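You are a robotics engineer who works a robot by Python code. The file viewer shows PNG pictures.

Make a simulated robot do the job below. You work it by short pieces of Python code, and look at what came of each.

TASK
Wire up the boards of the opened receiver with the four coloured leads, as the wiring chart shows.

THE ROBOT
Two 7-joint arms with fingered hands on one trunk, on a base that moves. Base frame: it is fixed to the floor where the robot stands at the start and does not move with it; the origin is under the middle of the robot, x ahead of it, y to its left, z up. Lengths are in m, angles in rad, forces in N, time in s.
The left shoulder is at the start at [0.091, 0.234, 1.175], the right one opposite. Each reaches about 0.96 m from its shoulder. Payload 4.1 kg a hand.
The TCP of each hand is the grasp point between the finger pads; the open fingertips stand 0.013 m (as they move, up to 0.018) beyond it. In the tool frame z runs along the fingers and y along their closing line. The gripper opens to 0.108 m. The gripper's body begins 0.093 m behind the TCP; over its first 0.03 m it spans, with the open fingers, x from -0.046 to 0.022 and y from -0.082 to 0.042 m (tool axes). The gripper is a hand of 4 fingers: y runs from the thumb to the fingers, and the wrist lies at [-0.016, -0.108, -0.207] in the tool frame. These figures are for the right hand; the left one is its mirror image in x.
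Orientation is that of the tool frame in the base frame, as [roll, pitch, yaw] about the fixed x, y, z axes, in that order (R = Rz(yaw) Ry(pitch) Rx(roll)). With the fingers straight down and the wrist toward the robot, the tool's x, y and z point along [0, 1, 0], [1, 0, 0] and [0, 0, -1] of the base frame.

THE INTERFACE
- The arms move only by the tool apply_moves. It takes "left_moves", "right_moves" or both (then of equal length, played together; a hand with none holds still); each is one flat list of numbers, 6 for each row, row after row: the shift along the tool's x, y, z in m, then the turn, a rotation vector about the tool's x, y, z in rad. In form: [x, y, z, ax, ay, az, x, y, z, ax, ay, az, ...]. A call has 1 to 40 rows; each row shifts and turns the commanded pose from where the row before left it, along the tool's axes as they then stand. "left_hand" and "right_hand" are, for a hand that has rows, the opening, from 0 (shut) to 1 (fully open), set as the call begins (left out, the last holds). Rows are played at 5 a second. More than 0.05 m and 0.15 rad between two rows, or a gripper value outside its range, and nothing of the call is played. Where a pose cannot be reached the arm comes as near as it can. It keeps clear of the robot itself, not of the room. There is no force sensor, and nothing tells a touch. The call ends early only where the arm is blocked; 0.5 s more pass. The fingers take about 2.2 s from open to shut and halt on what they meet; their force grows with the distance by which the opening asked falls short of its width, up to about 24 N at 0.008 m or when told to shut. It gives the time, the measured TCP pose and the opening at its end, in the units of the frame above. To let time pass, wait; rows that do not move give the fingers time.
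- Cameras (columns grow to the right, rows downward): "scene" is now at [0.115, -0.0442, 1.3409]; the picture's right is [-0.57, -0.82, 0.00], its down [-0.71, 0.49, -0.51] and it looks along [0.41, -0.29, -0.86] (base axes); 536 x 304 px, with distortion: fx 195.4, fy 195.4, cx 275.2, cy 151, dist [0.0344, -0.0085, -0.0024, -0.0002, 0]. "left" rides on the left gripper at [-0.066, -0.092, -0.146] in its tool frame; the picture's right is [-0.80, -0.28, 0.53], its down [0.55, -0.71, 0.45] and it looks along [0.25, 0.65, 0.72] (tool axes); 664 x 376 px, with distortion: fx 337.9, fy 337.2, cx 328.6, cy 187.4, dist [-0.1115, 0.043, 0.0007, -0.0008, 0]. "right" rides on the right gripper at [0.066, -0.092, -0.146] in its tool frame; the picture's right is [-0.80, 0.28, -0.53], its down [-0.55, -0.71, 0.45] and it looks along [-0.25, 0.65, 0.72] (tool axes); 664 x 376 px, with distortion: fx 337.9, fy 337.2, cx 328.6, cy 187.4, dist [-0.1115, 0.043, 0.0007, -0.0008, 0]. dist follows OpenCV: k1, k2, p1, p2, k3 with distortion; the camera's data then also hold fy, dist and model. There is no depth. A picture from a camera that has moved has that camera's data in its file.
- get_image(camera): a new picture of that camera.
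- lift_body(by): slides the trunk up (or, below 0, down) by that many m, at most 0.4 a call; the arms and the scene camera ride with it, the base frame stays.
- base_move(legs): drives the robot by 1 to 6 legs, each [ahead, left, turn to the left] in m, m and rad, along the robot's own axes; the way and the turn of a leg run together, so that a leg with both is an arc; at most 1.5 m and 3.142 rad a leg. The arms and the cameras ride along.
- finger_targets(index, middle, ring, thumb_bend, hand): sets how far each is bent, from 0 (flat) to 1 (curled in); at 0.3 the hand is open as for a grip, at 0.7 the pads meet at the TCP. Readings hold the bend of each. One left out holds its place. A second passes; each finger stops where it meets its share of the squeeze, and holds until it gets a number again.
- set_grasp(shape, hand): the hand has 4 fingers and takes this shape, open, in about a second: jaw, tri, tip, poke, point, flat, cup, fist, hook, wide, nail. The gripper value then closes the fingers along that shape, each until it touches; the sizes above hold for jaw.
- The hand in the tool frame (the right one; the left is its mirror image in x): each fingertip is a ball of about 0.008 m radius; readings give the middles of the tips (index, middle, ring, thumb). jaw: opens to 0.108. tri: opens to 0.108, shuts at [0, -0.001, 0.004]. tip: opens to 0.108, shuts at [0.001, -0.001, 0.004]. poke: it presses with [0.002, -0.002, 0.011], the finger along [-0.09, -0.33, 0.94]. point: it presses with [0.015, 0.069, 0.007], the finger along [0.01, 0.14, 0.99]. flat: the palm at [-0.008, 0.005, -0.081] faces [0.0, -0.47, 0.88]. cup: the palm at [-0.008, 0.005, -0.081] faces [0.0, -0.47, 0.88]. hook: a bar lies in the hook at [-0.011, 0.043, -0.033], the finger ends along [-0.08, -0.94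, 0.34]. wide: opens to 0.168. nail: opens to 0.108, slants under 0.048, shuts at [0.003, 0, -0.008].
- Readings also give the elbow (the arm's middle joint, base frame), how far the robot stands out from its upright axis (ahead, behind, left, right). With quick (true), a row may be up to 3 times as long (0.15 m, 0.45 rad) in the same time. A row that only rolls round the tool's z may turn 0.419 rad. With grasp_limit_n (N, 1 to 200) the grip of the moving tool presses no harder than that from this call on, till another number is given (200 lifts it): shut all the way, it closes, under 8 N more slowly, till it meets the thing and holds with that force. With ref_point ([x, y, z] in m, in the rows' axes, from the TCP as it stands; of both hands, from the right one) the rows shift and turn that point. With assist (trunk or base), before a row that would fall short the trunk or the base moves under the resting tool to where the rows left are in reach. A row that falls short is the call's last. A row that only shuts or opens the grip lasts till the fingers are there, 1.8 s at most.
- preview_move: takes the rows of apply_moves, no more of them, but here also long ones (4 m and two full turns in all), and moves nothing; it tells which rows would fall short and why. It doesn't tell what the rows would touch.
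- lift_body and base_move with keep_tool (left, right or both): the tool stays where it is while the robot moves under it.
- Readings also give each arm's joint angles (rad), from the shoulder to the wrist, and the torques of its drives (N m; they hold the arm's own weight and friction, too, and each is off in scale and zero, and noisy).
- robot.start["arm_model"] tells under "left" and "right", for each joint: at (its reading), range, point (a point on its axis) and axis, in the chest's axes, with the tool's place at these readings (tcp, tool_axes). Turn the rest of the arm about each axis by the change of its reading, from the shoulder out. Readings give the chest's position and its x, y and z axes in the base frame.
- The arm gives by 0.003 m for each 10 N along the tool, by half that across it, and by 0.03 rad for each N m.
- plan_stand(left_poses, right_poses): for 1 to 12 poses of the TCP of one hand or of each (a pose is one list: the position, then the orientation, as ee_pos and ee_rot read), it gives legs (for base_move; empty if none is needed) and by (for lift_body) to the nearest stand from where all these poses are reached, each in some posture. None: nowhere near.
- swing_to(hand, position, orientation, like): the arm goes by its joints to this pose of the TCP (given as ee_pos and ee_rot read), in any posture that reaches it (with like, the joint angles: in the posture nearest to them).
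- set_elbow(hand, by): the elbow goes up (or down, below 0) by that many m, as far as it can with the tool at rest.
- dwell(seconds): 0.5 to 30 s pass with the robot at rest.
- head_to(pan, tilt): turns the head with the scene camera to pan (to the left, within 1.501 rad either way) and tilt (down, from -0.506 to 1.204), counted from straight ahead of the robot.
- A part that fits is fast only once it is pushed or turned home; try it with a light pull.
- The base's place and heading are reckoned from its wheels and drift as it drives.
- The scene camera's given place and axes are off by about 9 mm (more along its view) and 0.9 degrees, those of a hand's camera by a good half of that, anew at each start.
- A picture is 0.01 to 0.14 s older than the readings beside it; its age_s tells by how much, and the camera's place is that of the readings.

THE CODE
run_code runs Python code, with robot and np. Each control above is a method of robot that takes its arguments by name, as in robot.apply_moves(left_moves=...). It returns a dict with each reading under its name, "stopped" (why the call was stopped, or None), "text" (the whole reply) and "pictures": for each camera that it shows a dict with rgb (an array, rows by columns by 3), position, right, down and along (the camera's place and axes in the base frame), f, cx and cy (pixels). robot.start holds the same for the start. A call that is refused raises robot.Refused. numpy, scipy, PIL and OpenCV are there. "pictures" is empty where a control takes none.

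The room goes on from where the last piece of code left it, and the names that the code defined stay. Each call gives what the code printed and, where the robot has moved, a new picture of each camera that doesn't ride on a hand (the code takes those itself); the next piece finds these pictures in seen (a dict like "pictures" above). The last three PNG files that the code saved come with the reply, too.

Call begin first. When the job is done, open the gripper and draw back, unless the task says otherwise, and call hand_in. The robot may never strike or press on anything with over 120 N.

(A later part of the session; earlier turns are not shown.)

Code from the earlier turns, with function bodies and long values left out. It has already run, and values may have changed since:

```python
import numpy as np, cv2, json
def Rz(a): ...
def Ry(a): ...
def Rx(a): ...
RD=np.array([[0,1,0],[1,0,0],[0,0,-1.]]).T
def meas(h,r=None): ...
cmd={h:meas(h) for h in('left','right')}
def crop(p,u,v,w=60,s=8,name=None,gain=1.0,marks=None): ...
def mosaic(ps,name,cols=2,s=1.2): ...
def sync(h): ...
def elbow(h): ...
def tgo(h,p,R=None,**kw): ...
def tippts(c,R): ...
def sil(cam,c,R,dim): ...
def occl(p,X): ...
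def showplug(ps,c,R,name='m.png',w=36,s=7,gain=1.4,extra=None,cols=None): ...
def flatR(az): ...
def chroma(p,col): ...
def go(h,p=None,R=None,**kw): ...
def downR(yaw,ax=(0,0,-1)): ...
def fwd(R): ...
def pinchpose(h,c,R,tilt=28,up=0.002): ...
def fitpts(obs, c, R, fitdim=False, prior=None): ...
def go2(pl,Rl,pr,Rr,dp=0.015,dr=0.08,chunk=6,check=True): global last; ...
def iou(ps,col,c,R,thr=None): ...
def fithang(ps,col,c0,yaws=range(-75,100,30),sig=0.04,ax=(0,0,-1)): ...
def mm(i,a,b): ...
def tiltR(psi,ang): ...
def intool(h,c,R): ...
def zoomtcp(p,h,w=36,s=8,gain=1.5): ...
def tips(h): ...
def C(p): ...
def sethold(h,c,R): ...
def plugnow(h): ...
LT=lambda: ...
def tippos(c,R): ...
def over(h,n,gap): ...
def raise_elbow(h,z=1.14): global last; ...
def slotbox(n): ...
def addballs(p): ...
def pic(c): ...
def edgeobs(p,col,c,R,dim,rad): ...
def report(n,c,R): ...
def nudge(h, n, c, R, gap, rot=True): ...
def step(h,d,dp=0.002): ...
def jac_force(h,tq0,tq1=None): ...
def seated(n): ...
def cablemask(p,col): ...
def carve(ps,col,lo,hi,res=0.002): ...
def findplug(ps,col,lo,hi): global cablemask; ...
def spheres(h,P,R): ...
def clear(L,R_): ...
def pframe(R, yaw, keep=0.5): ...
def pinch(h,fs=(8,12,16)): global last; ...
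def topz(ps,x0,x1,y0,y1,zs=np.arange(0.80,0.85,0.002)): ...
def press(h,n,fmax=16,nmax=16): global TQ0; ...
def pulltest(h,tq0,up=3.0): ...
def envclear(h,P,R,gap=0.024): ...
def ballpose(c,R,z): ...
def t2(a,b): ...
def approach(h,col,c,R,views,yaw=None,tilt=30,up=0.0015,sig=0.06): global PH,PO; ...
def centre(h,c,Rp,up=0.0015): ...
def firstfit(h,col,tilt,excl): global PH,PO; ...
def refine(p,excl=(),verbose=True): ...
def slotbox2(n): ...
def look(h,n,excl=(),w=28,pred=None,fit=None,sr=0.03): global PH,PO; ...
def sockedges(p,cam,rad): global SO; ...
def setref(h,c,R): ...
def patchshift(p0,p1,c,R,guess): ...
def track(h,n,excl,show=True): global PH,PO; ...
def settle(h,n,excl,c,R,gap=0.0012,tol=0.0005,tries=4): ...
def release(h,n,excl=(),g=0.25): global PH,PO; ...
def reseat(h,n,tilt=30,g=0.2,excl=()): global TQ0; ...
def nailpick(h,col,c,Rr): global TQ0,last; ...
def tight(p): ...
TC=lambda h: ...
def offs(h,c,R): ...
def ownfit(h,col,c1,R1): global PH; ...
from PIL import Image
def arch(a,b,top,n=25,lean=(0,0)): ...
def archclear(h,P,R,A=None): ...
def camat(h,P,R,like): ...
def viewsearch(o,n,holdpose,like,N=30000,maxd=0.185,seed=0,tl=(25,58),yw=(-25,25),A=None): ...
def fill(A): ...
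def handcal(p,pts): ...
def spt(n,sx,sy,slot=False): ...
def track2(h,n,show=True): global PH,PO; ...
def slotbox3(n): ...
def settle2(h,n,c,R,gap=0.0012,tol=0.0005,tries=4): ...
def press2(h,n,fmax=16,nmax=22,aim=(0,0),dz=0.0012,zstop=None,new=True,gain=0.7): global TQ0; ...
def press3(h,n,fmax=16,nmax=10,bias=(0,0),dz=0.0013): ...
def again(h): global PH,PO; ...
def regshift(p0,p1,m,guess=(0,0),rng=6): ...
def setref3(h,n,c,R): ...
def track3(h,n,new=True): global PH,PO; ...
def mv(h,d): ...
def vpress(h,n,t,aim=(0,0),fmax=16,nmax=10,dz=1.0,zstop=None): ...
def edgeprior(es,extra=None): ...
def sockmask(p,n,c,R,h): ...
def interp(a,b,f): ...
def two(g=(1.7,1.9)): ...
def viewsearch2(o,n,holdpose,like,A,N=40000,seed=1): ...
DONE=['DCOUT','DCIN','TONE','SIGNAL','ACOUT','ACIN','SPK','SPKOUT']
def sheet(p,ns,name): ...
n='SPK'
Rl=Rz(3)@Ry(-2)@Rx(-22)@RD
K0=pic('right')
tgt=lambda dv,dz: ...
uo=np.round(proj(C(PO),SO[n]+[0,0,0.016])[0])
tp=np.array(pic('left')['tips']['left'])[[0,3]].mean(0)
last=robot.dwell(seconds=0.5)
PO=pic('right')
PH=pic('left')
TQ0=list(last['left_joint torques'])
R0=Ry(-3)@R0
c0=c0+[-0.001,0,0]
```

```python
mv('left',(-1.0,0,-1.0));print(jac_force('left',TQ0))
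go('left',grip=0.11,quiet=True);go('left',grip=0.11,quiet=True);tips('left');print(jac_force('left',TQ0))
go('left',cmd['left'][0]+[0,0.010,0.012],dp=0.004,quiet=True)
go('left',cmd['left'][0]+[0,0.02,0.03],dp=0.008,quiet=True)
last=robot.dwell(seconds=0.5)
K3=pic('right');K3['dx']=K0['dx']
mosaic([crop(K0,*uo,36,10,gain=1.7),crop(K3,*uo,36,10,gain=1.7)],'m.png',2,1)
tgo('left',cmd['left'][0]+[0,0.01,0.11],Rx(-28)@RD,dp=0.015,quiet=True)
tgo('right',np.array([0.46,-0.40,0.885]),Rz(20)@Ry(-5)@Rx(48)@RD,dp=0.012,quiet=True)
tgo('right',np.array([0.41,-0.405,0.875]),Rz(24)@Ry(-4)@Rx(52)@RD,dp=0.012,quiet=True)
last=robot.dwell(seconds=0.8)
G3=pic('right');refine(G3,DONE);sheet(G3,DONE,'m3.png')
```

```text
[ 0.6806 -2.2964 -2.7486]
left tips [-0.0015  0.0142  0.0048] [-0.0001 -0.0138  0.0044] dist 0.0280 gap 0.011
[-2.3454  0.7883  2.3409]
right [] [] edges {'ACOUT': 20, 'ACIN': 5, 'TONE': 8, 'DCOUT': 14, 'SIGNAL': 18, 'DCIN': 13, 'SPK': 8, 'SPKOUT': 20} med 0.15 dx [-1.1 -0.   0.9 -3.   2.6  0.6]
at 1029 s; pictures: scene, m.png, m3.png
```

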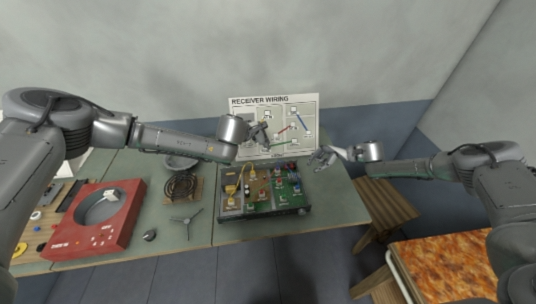

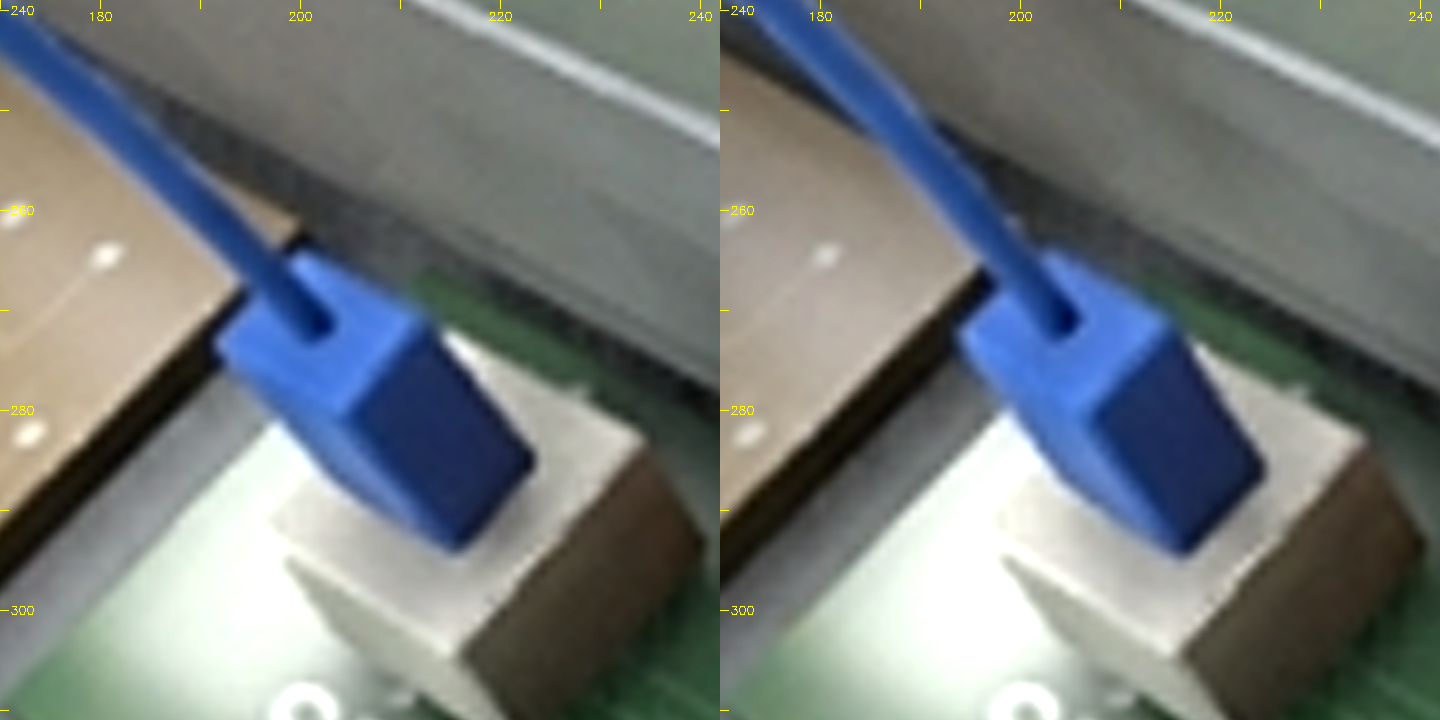

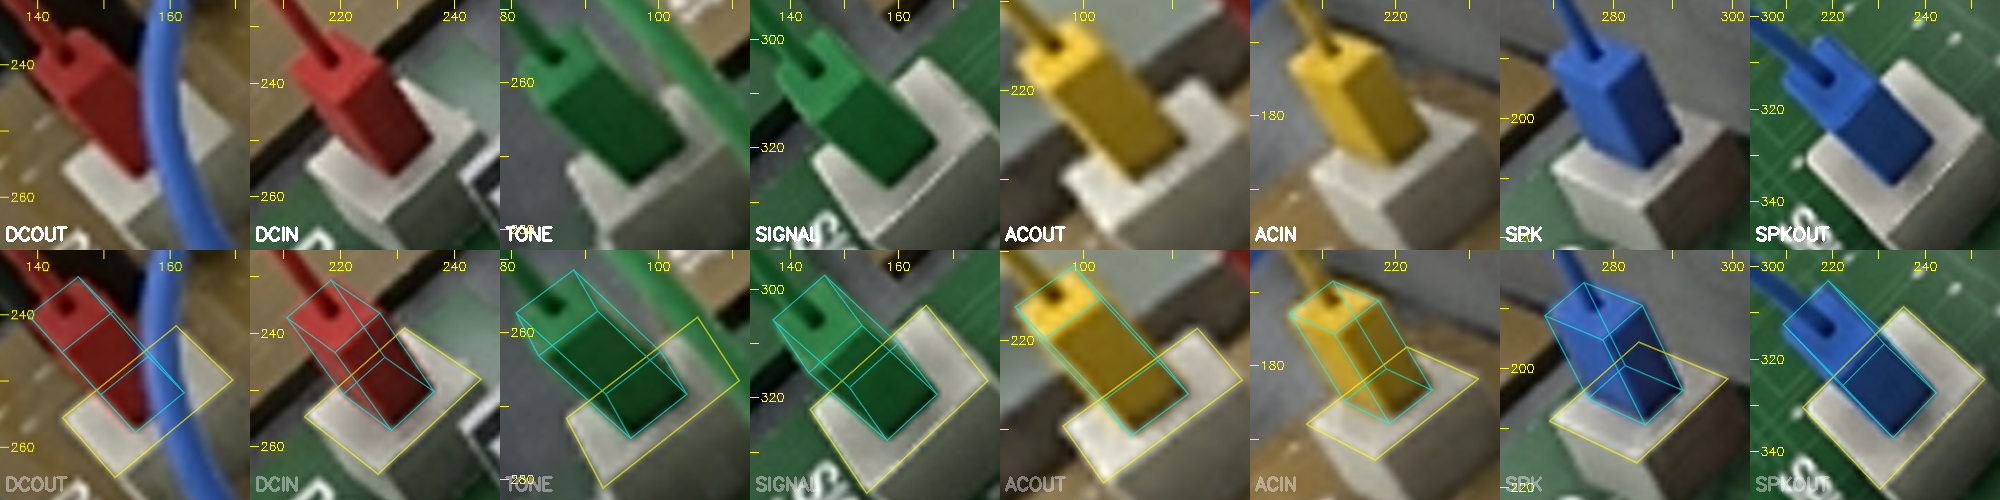

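```python
sync('left');sync('right')
tgo('right',np.array([0.39,-0.43,0.98]),Rz(15)@Rx(42)@RD,dp=0.015,quiet=True)
tgo('left',np.array([0.40,-0.12,1.06]),Rx(-28)@RD,dp=0.02,quiet=True)
tgo('right',np.array([0.27,-0.43,1.07]),Rz(8)@Rx(30)@RD,dp=0.02,quiet=True)
tgo('left',np.array([0.27,0.02,1.08]),Rz(-10)@Rx(-28)@RD,dp=0.02,quiet=True)
go('left',grip=1.0,grasp_limit_n=200,quiet=True);go('right',grip=1.0,grasp_limit_n=200,quiet=True)
last=robot.dwell(seconds=4.0);print(meas('left')[0],meas('right')[0],elbow('left'),elbow('right'));tips('left');tips('right')
E1=pic('left');E2=pic('right');E3=pic('scene');refine(E1,DONE);refine(E2,DONE)
mosaic([E1,E2],'m.png',2,1.4);sheet(E2,DONE,'m3.png');Image.fromarray(E3['rgb']).resize((1340,760),Image.LANCZOS).save('m2.png')
```

```text
[0.2689 0.0193 1.081 ] [ 0.268  -0.4296  1.0681] [0.0202 0.4119 1.3978] [-0.0406 -0.7576  1.4218]
left tips [-0.0006  0.0592  0.0039] [ 0.0064 -0.0622  0.0016] dist 0.1216 gap 0.1062
right tips [0.0006 0.0601 0.0041] [-0.0068 -0.0609  0.0023] dist 0.1212 gap 0.1035
left [] [] edges {'ACOUT': 6, 'ACIN': 5, 'TONE': 12, 'DCOUT': 10, 'SIGNAL': 6, 'DCIN': 4, 'SPK': 10, 'SPKOUT': 4} med 0.15 dx [ 0.3 -0.4  4.5  1.5  0.7  1. ]
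right [] [] edges {'ACOUT': 8, 'ACIN': 5, 'TONE': 9, 'DCOUT': 10, 'SIGNAL': 6, 'DCIN': 8, 'SPK': 8, 'SPKOUT': 5} med 0.14 dx [-0.3  0.2  1.2 -0.6  1.9  2.6]
at 1053 s; pictures: scene, m.png, m3.png, m2.png
```

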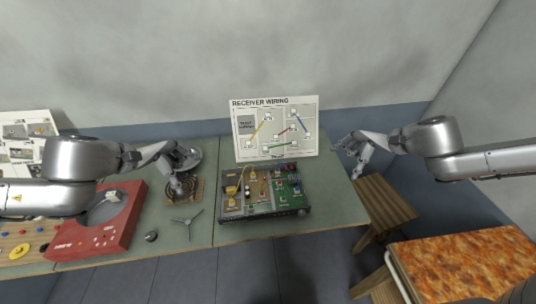

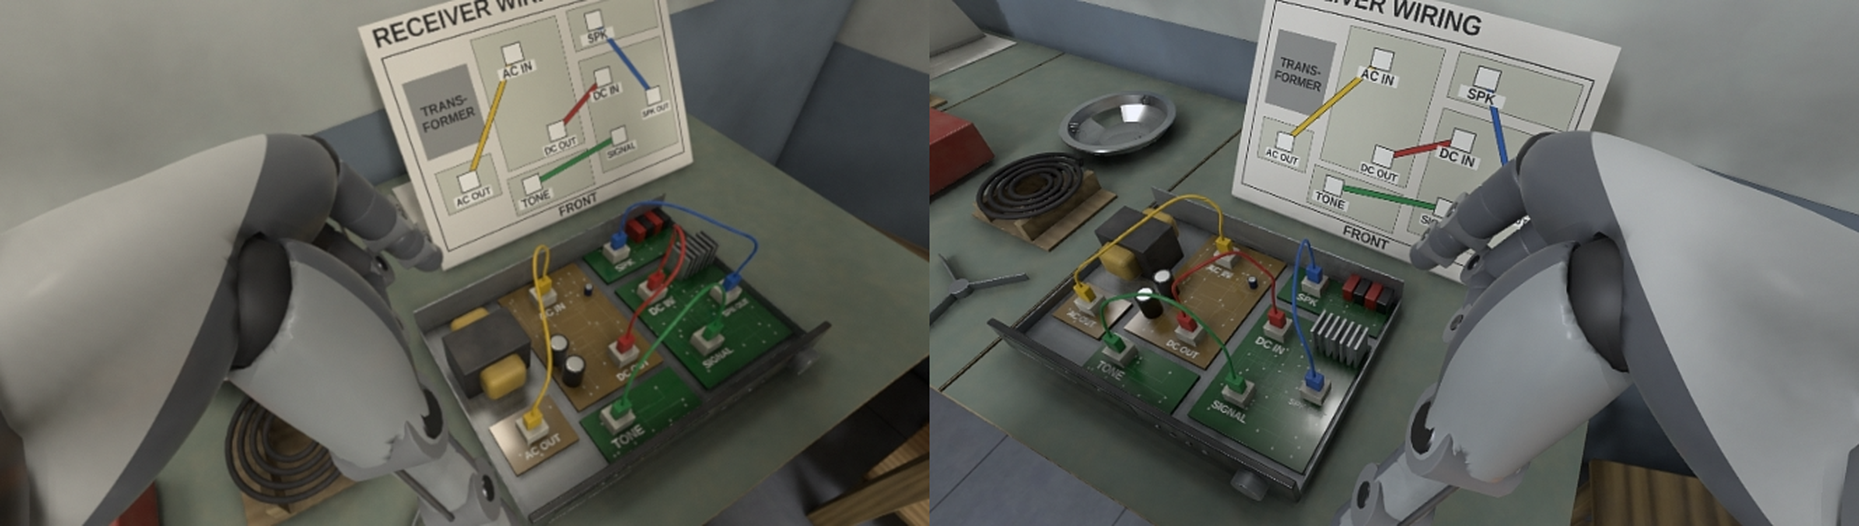

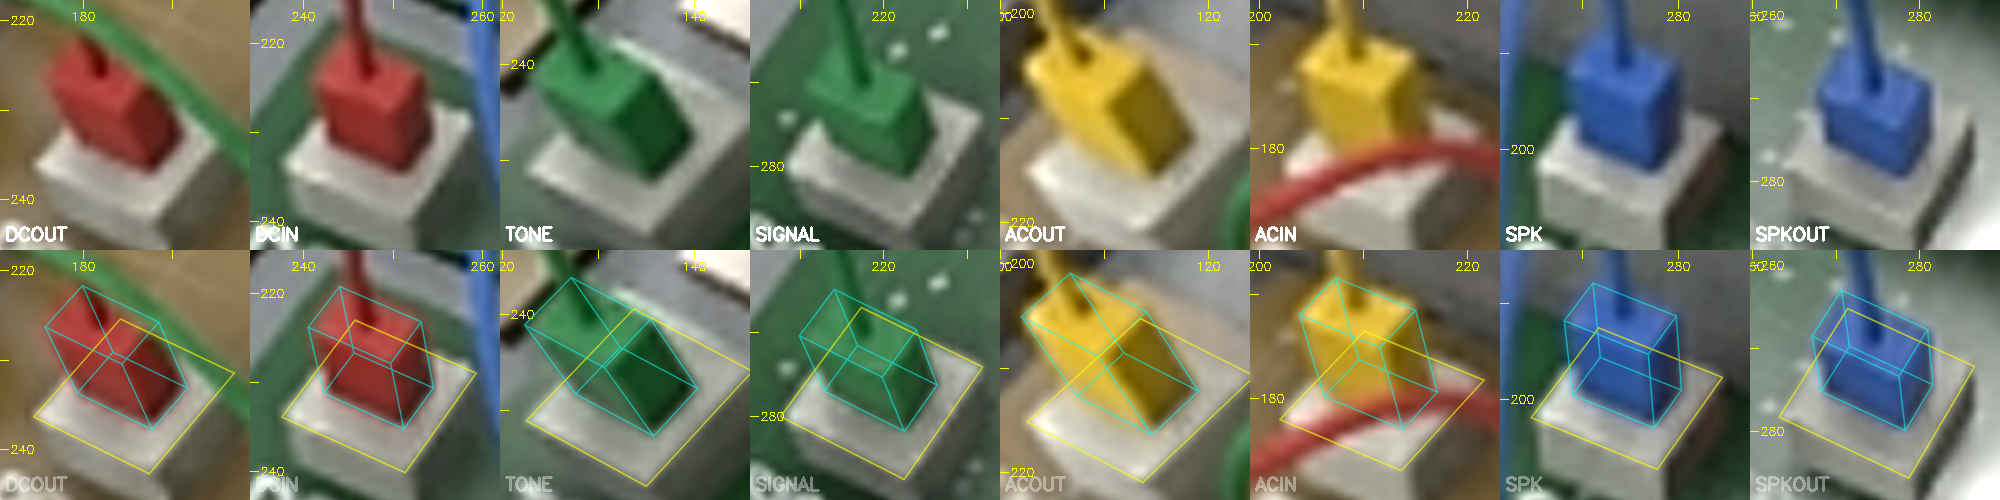

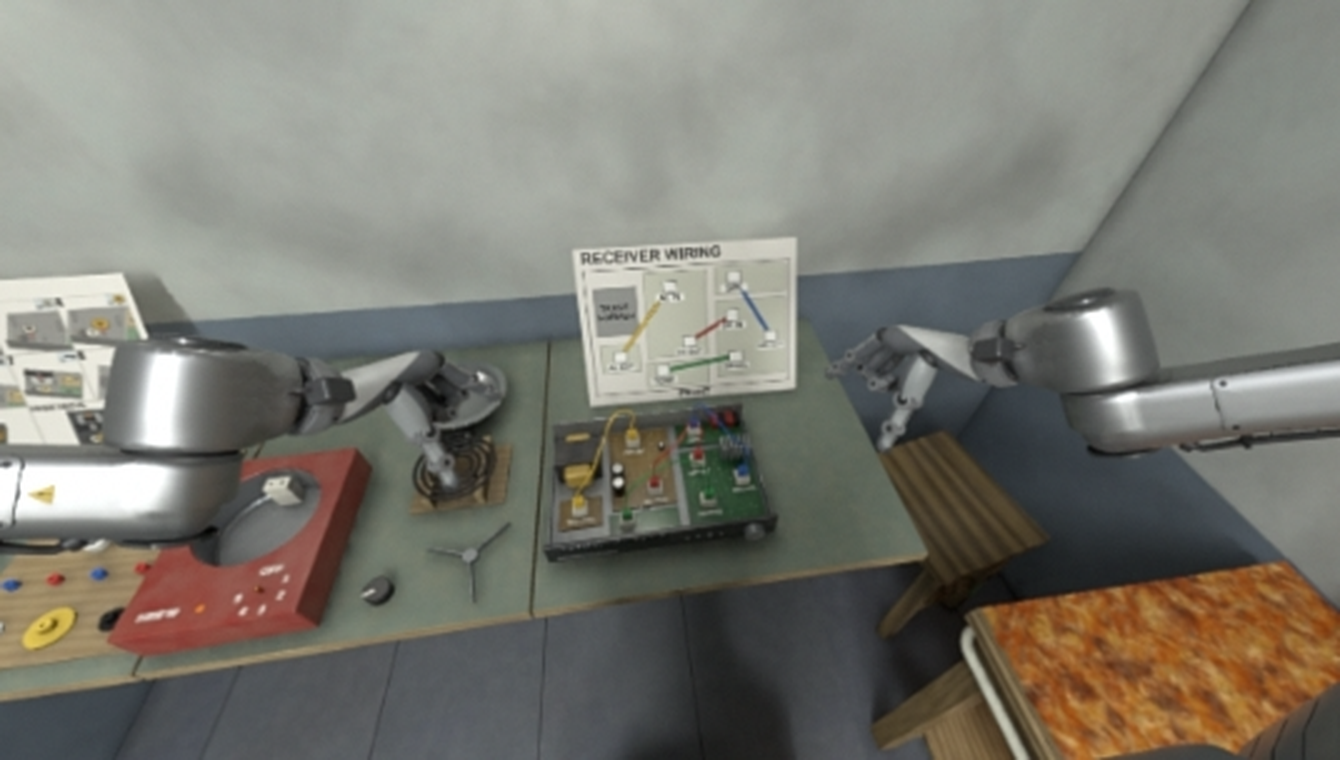

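Request:
hand_in()

```text
Handed in.
```

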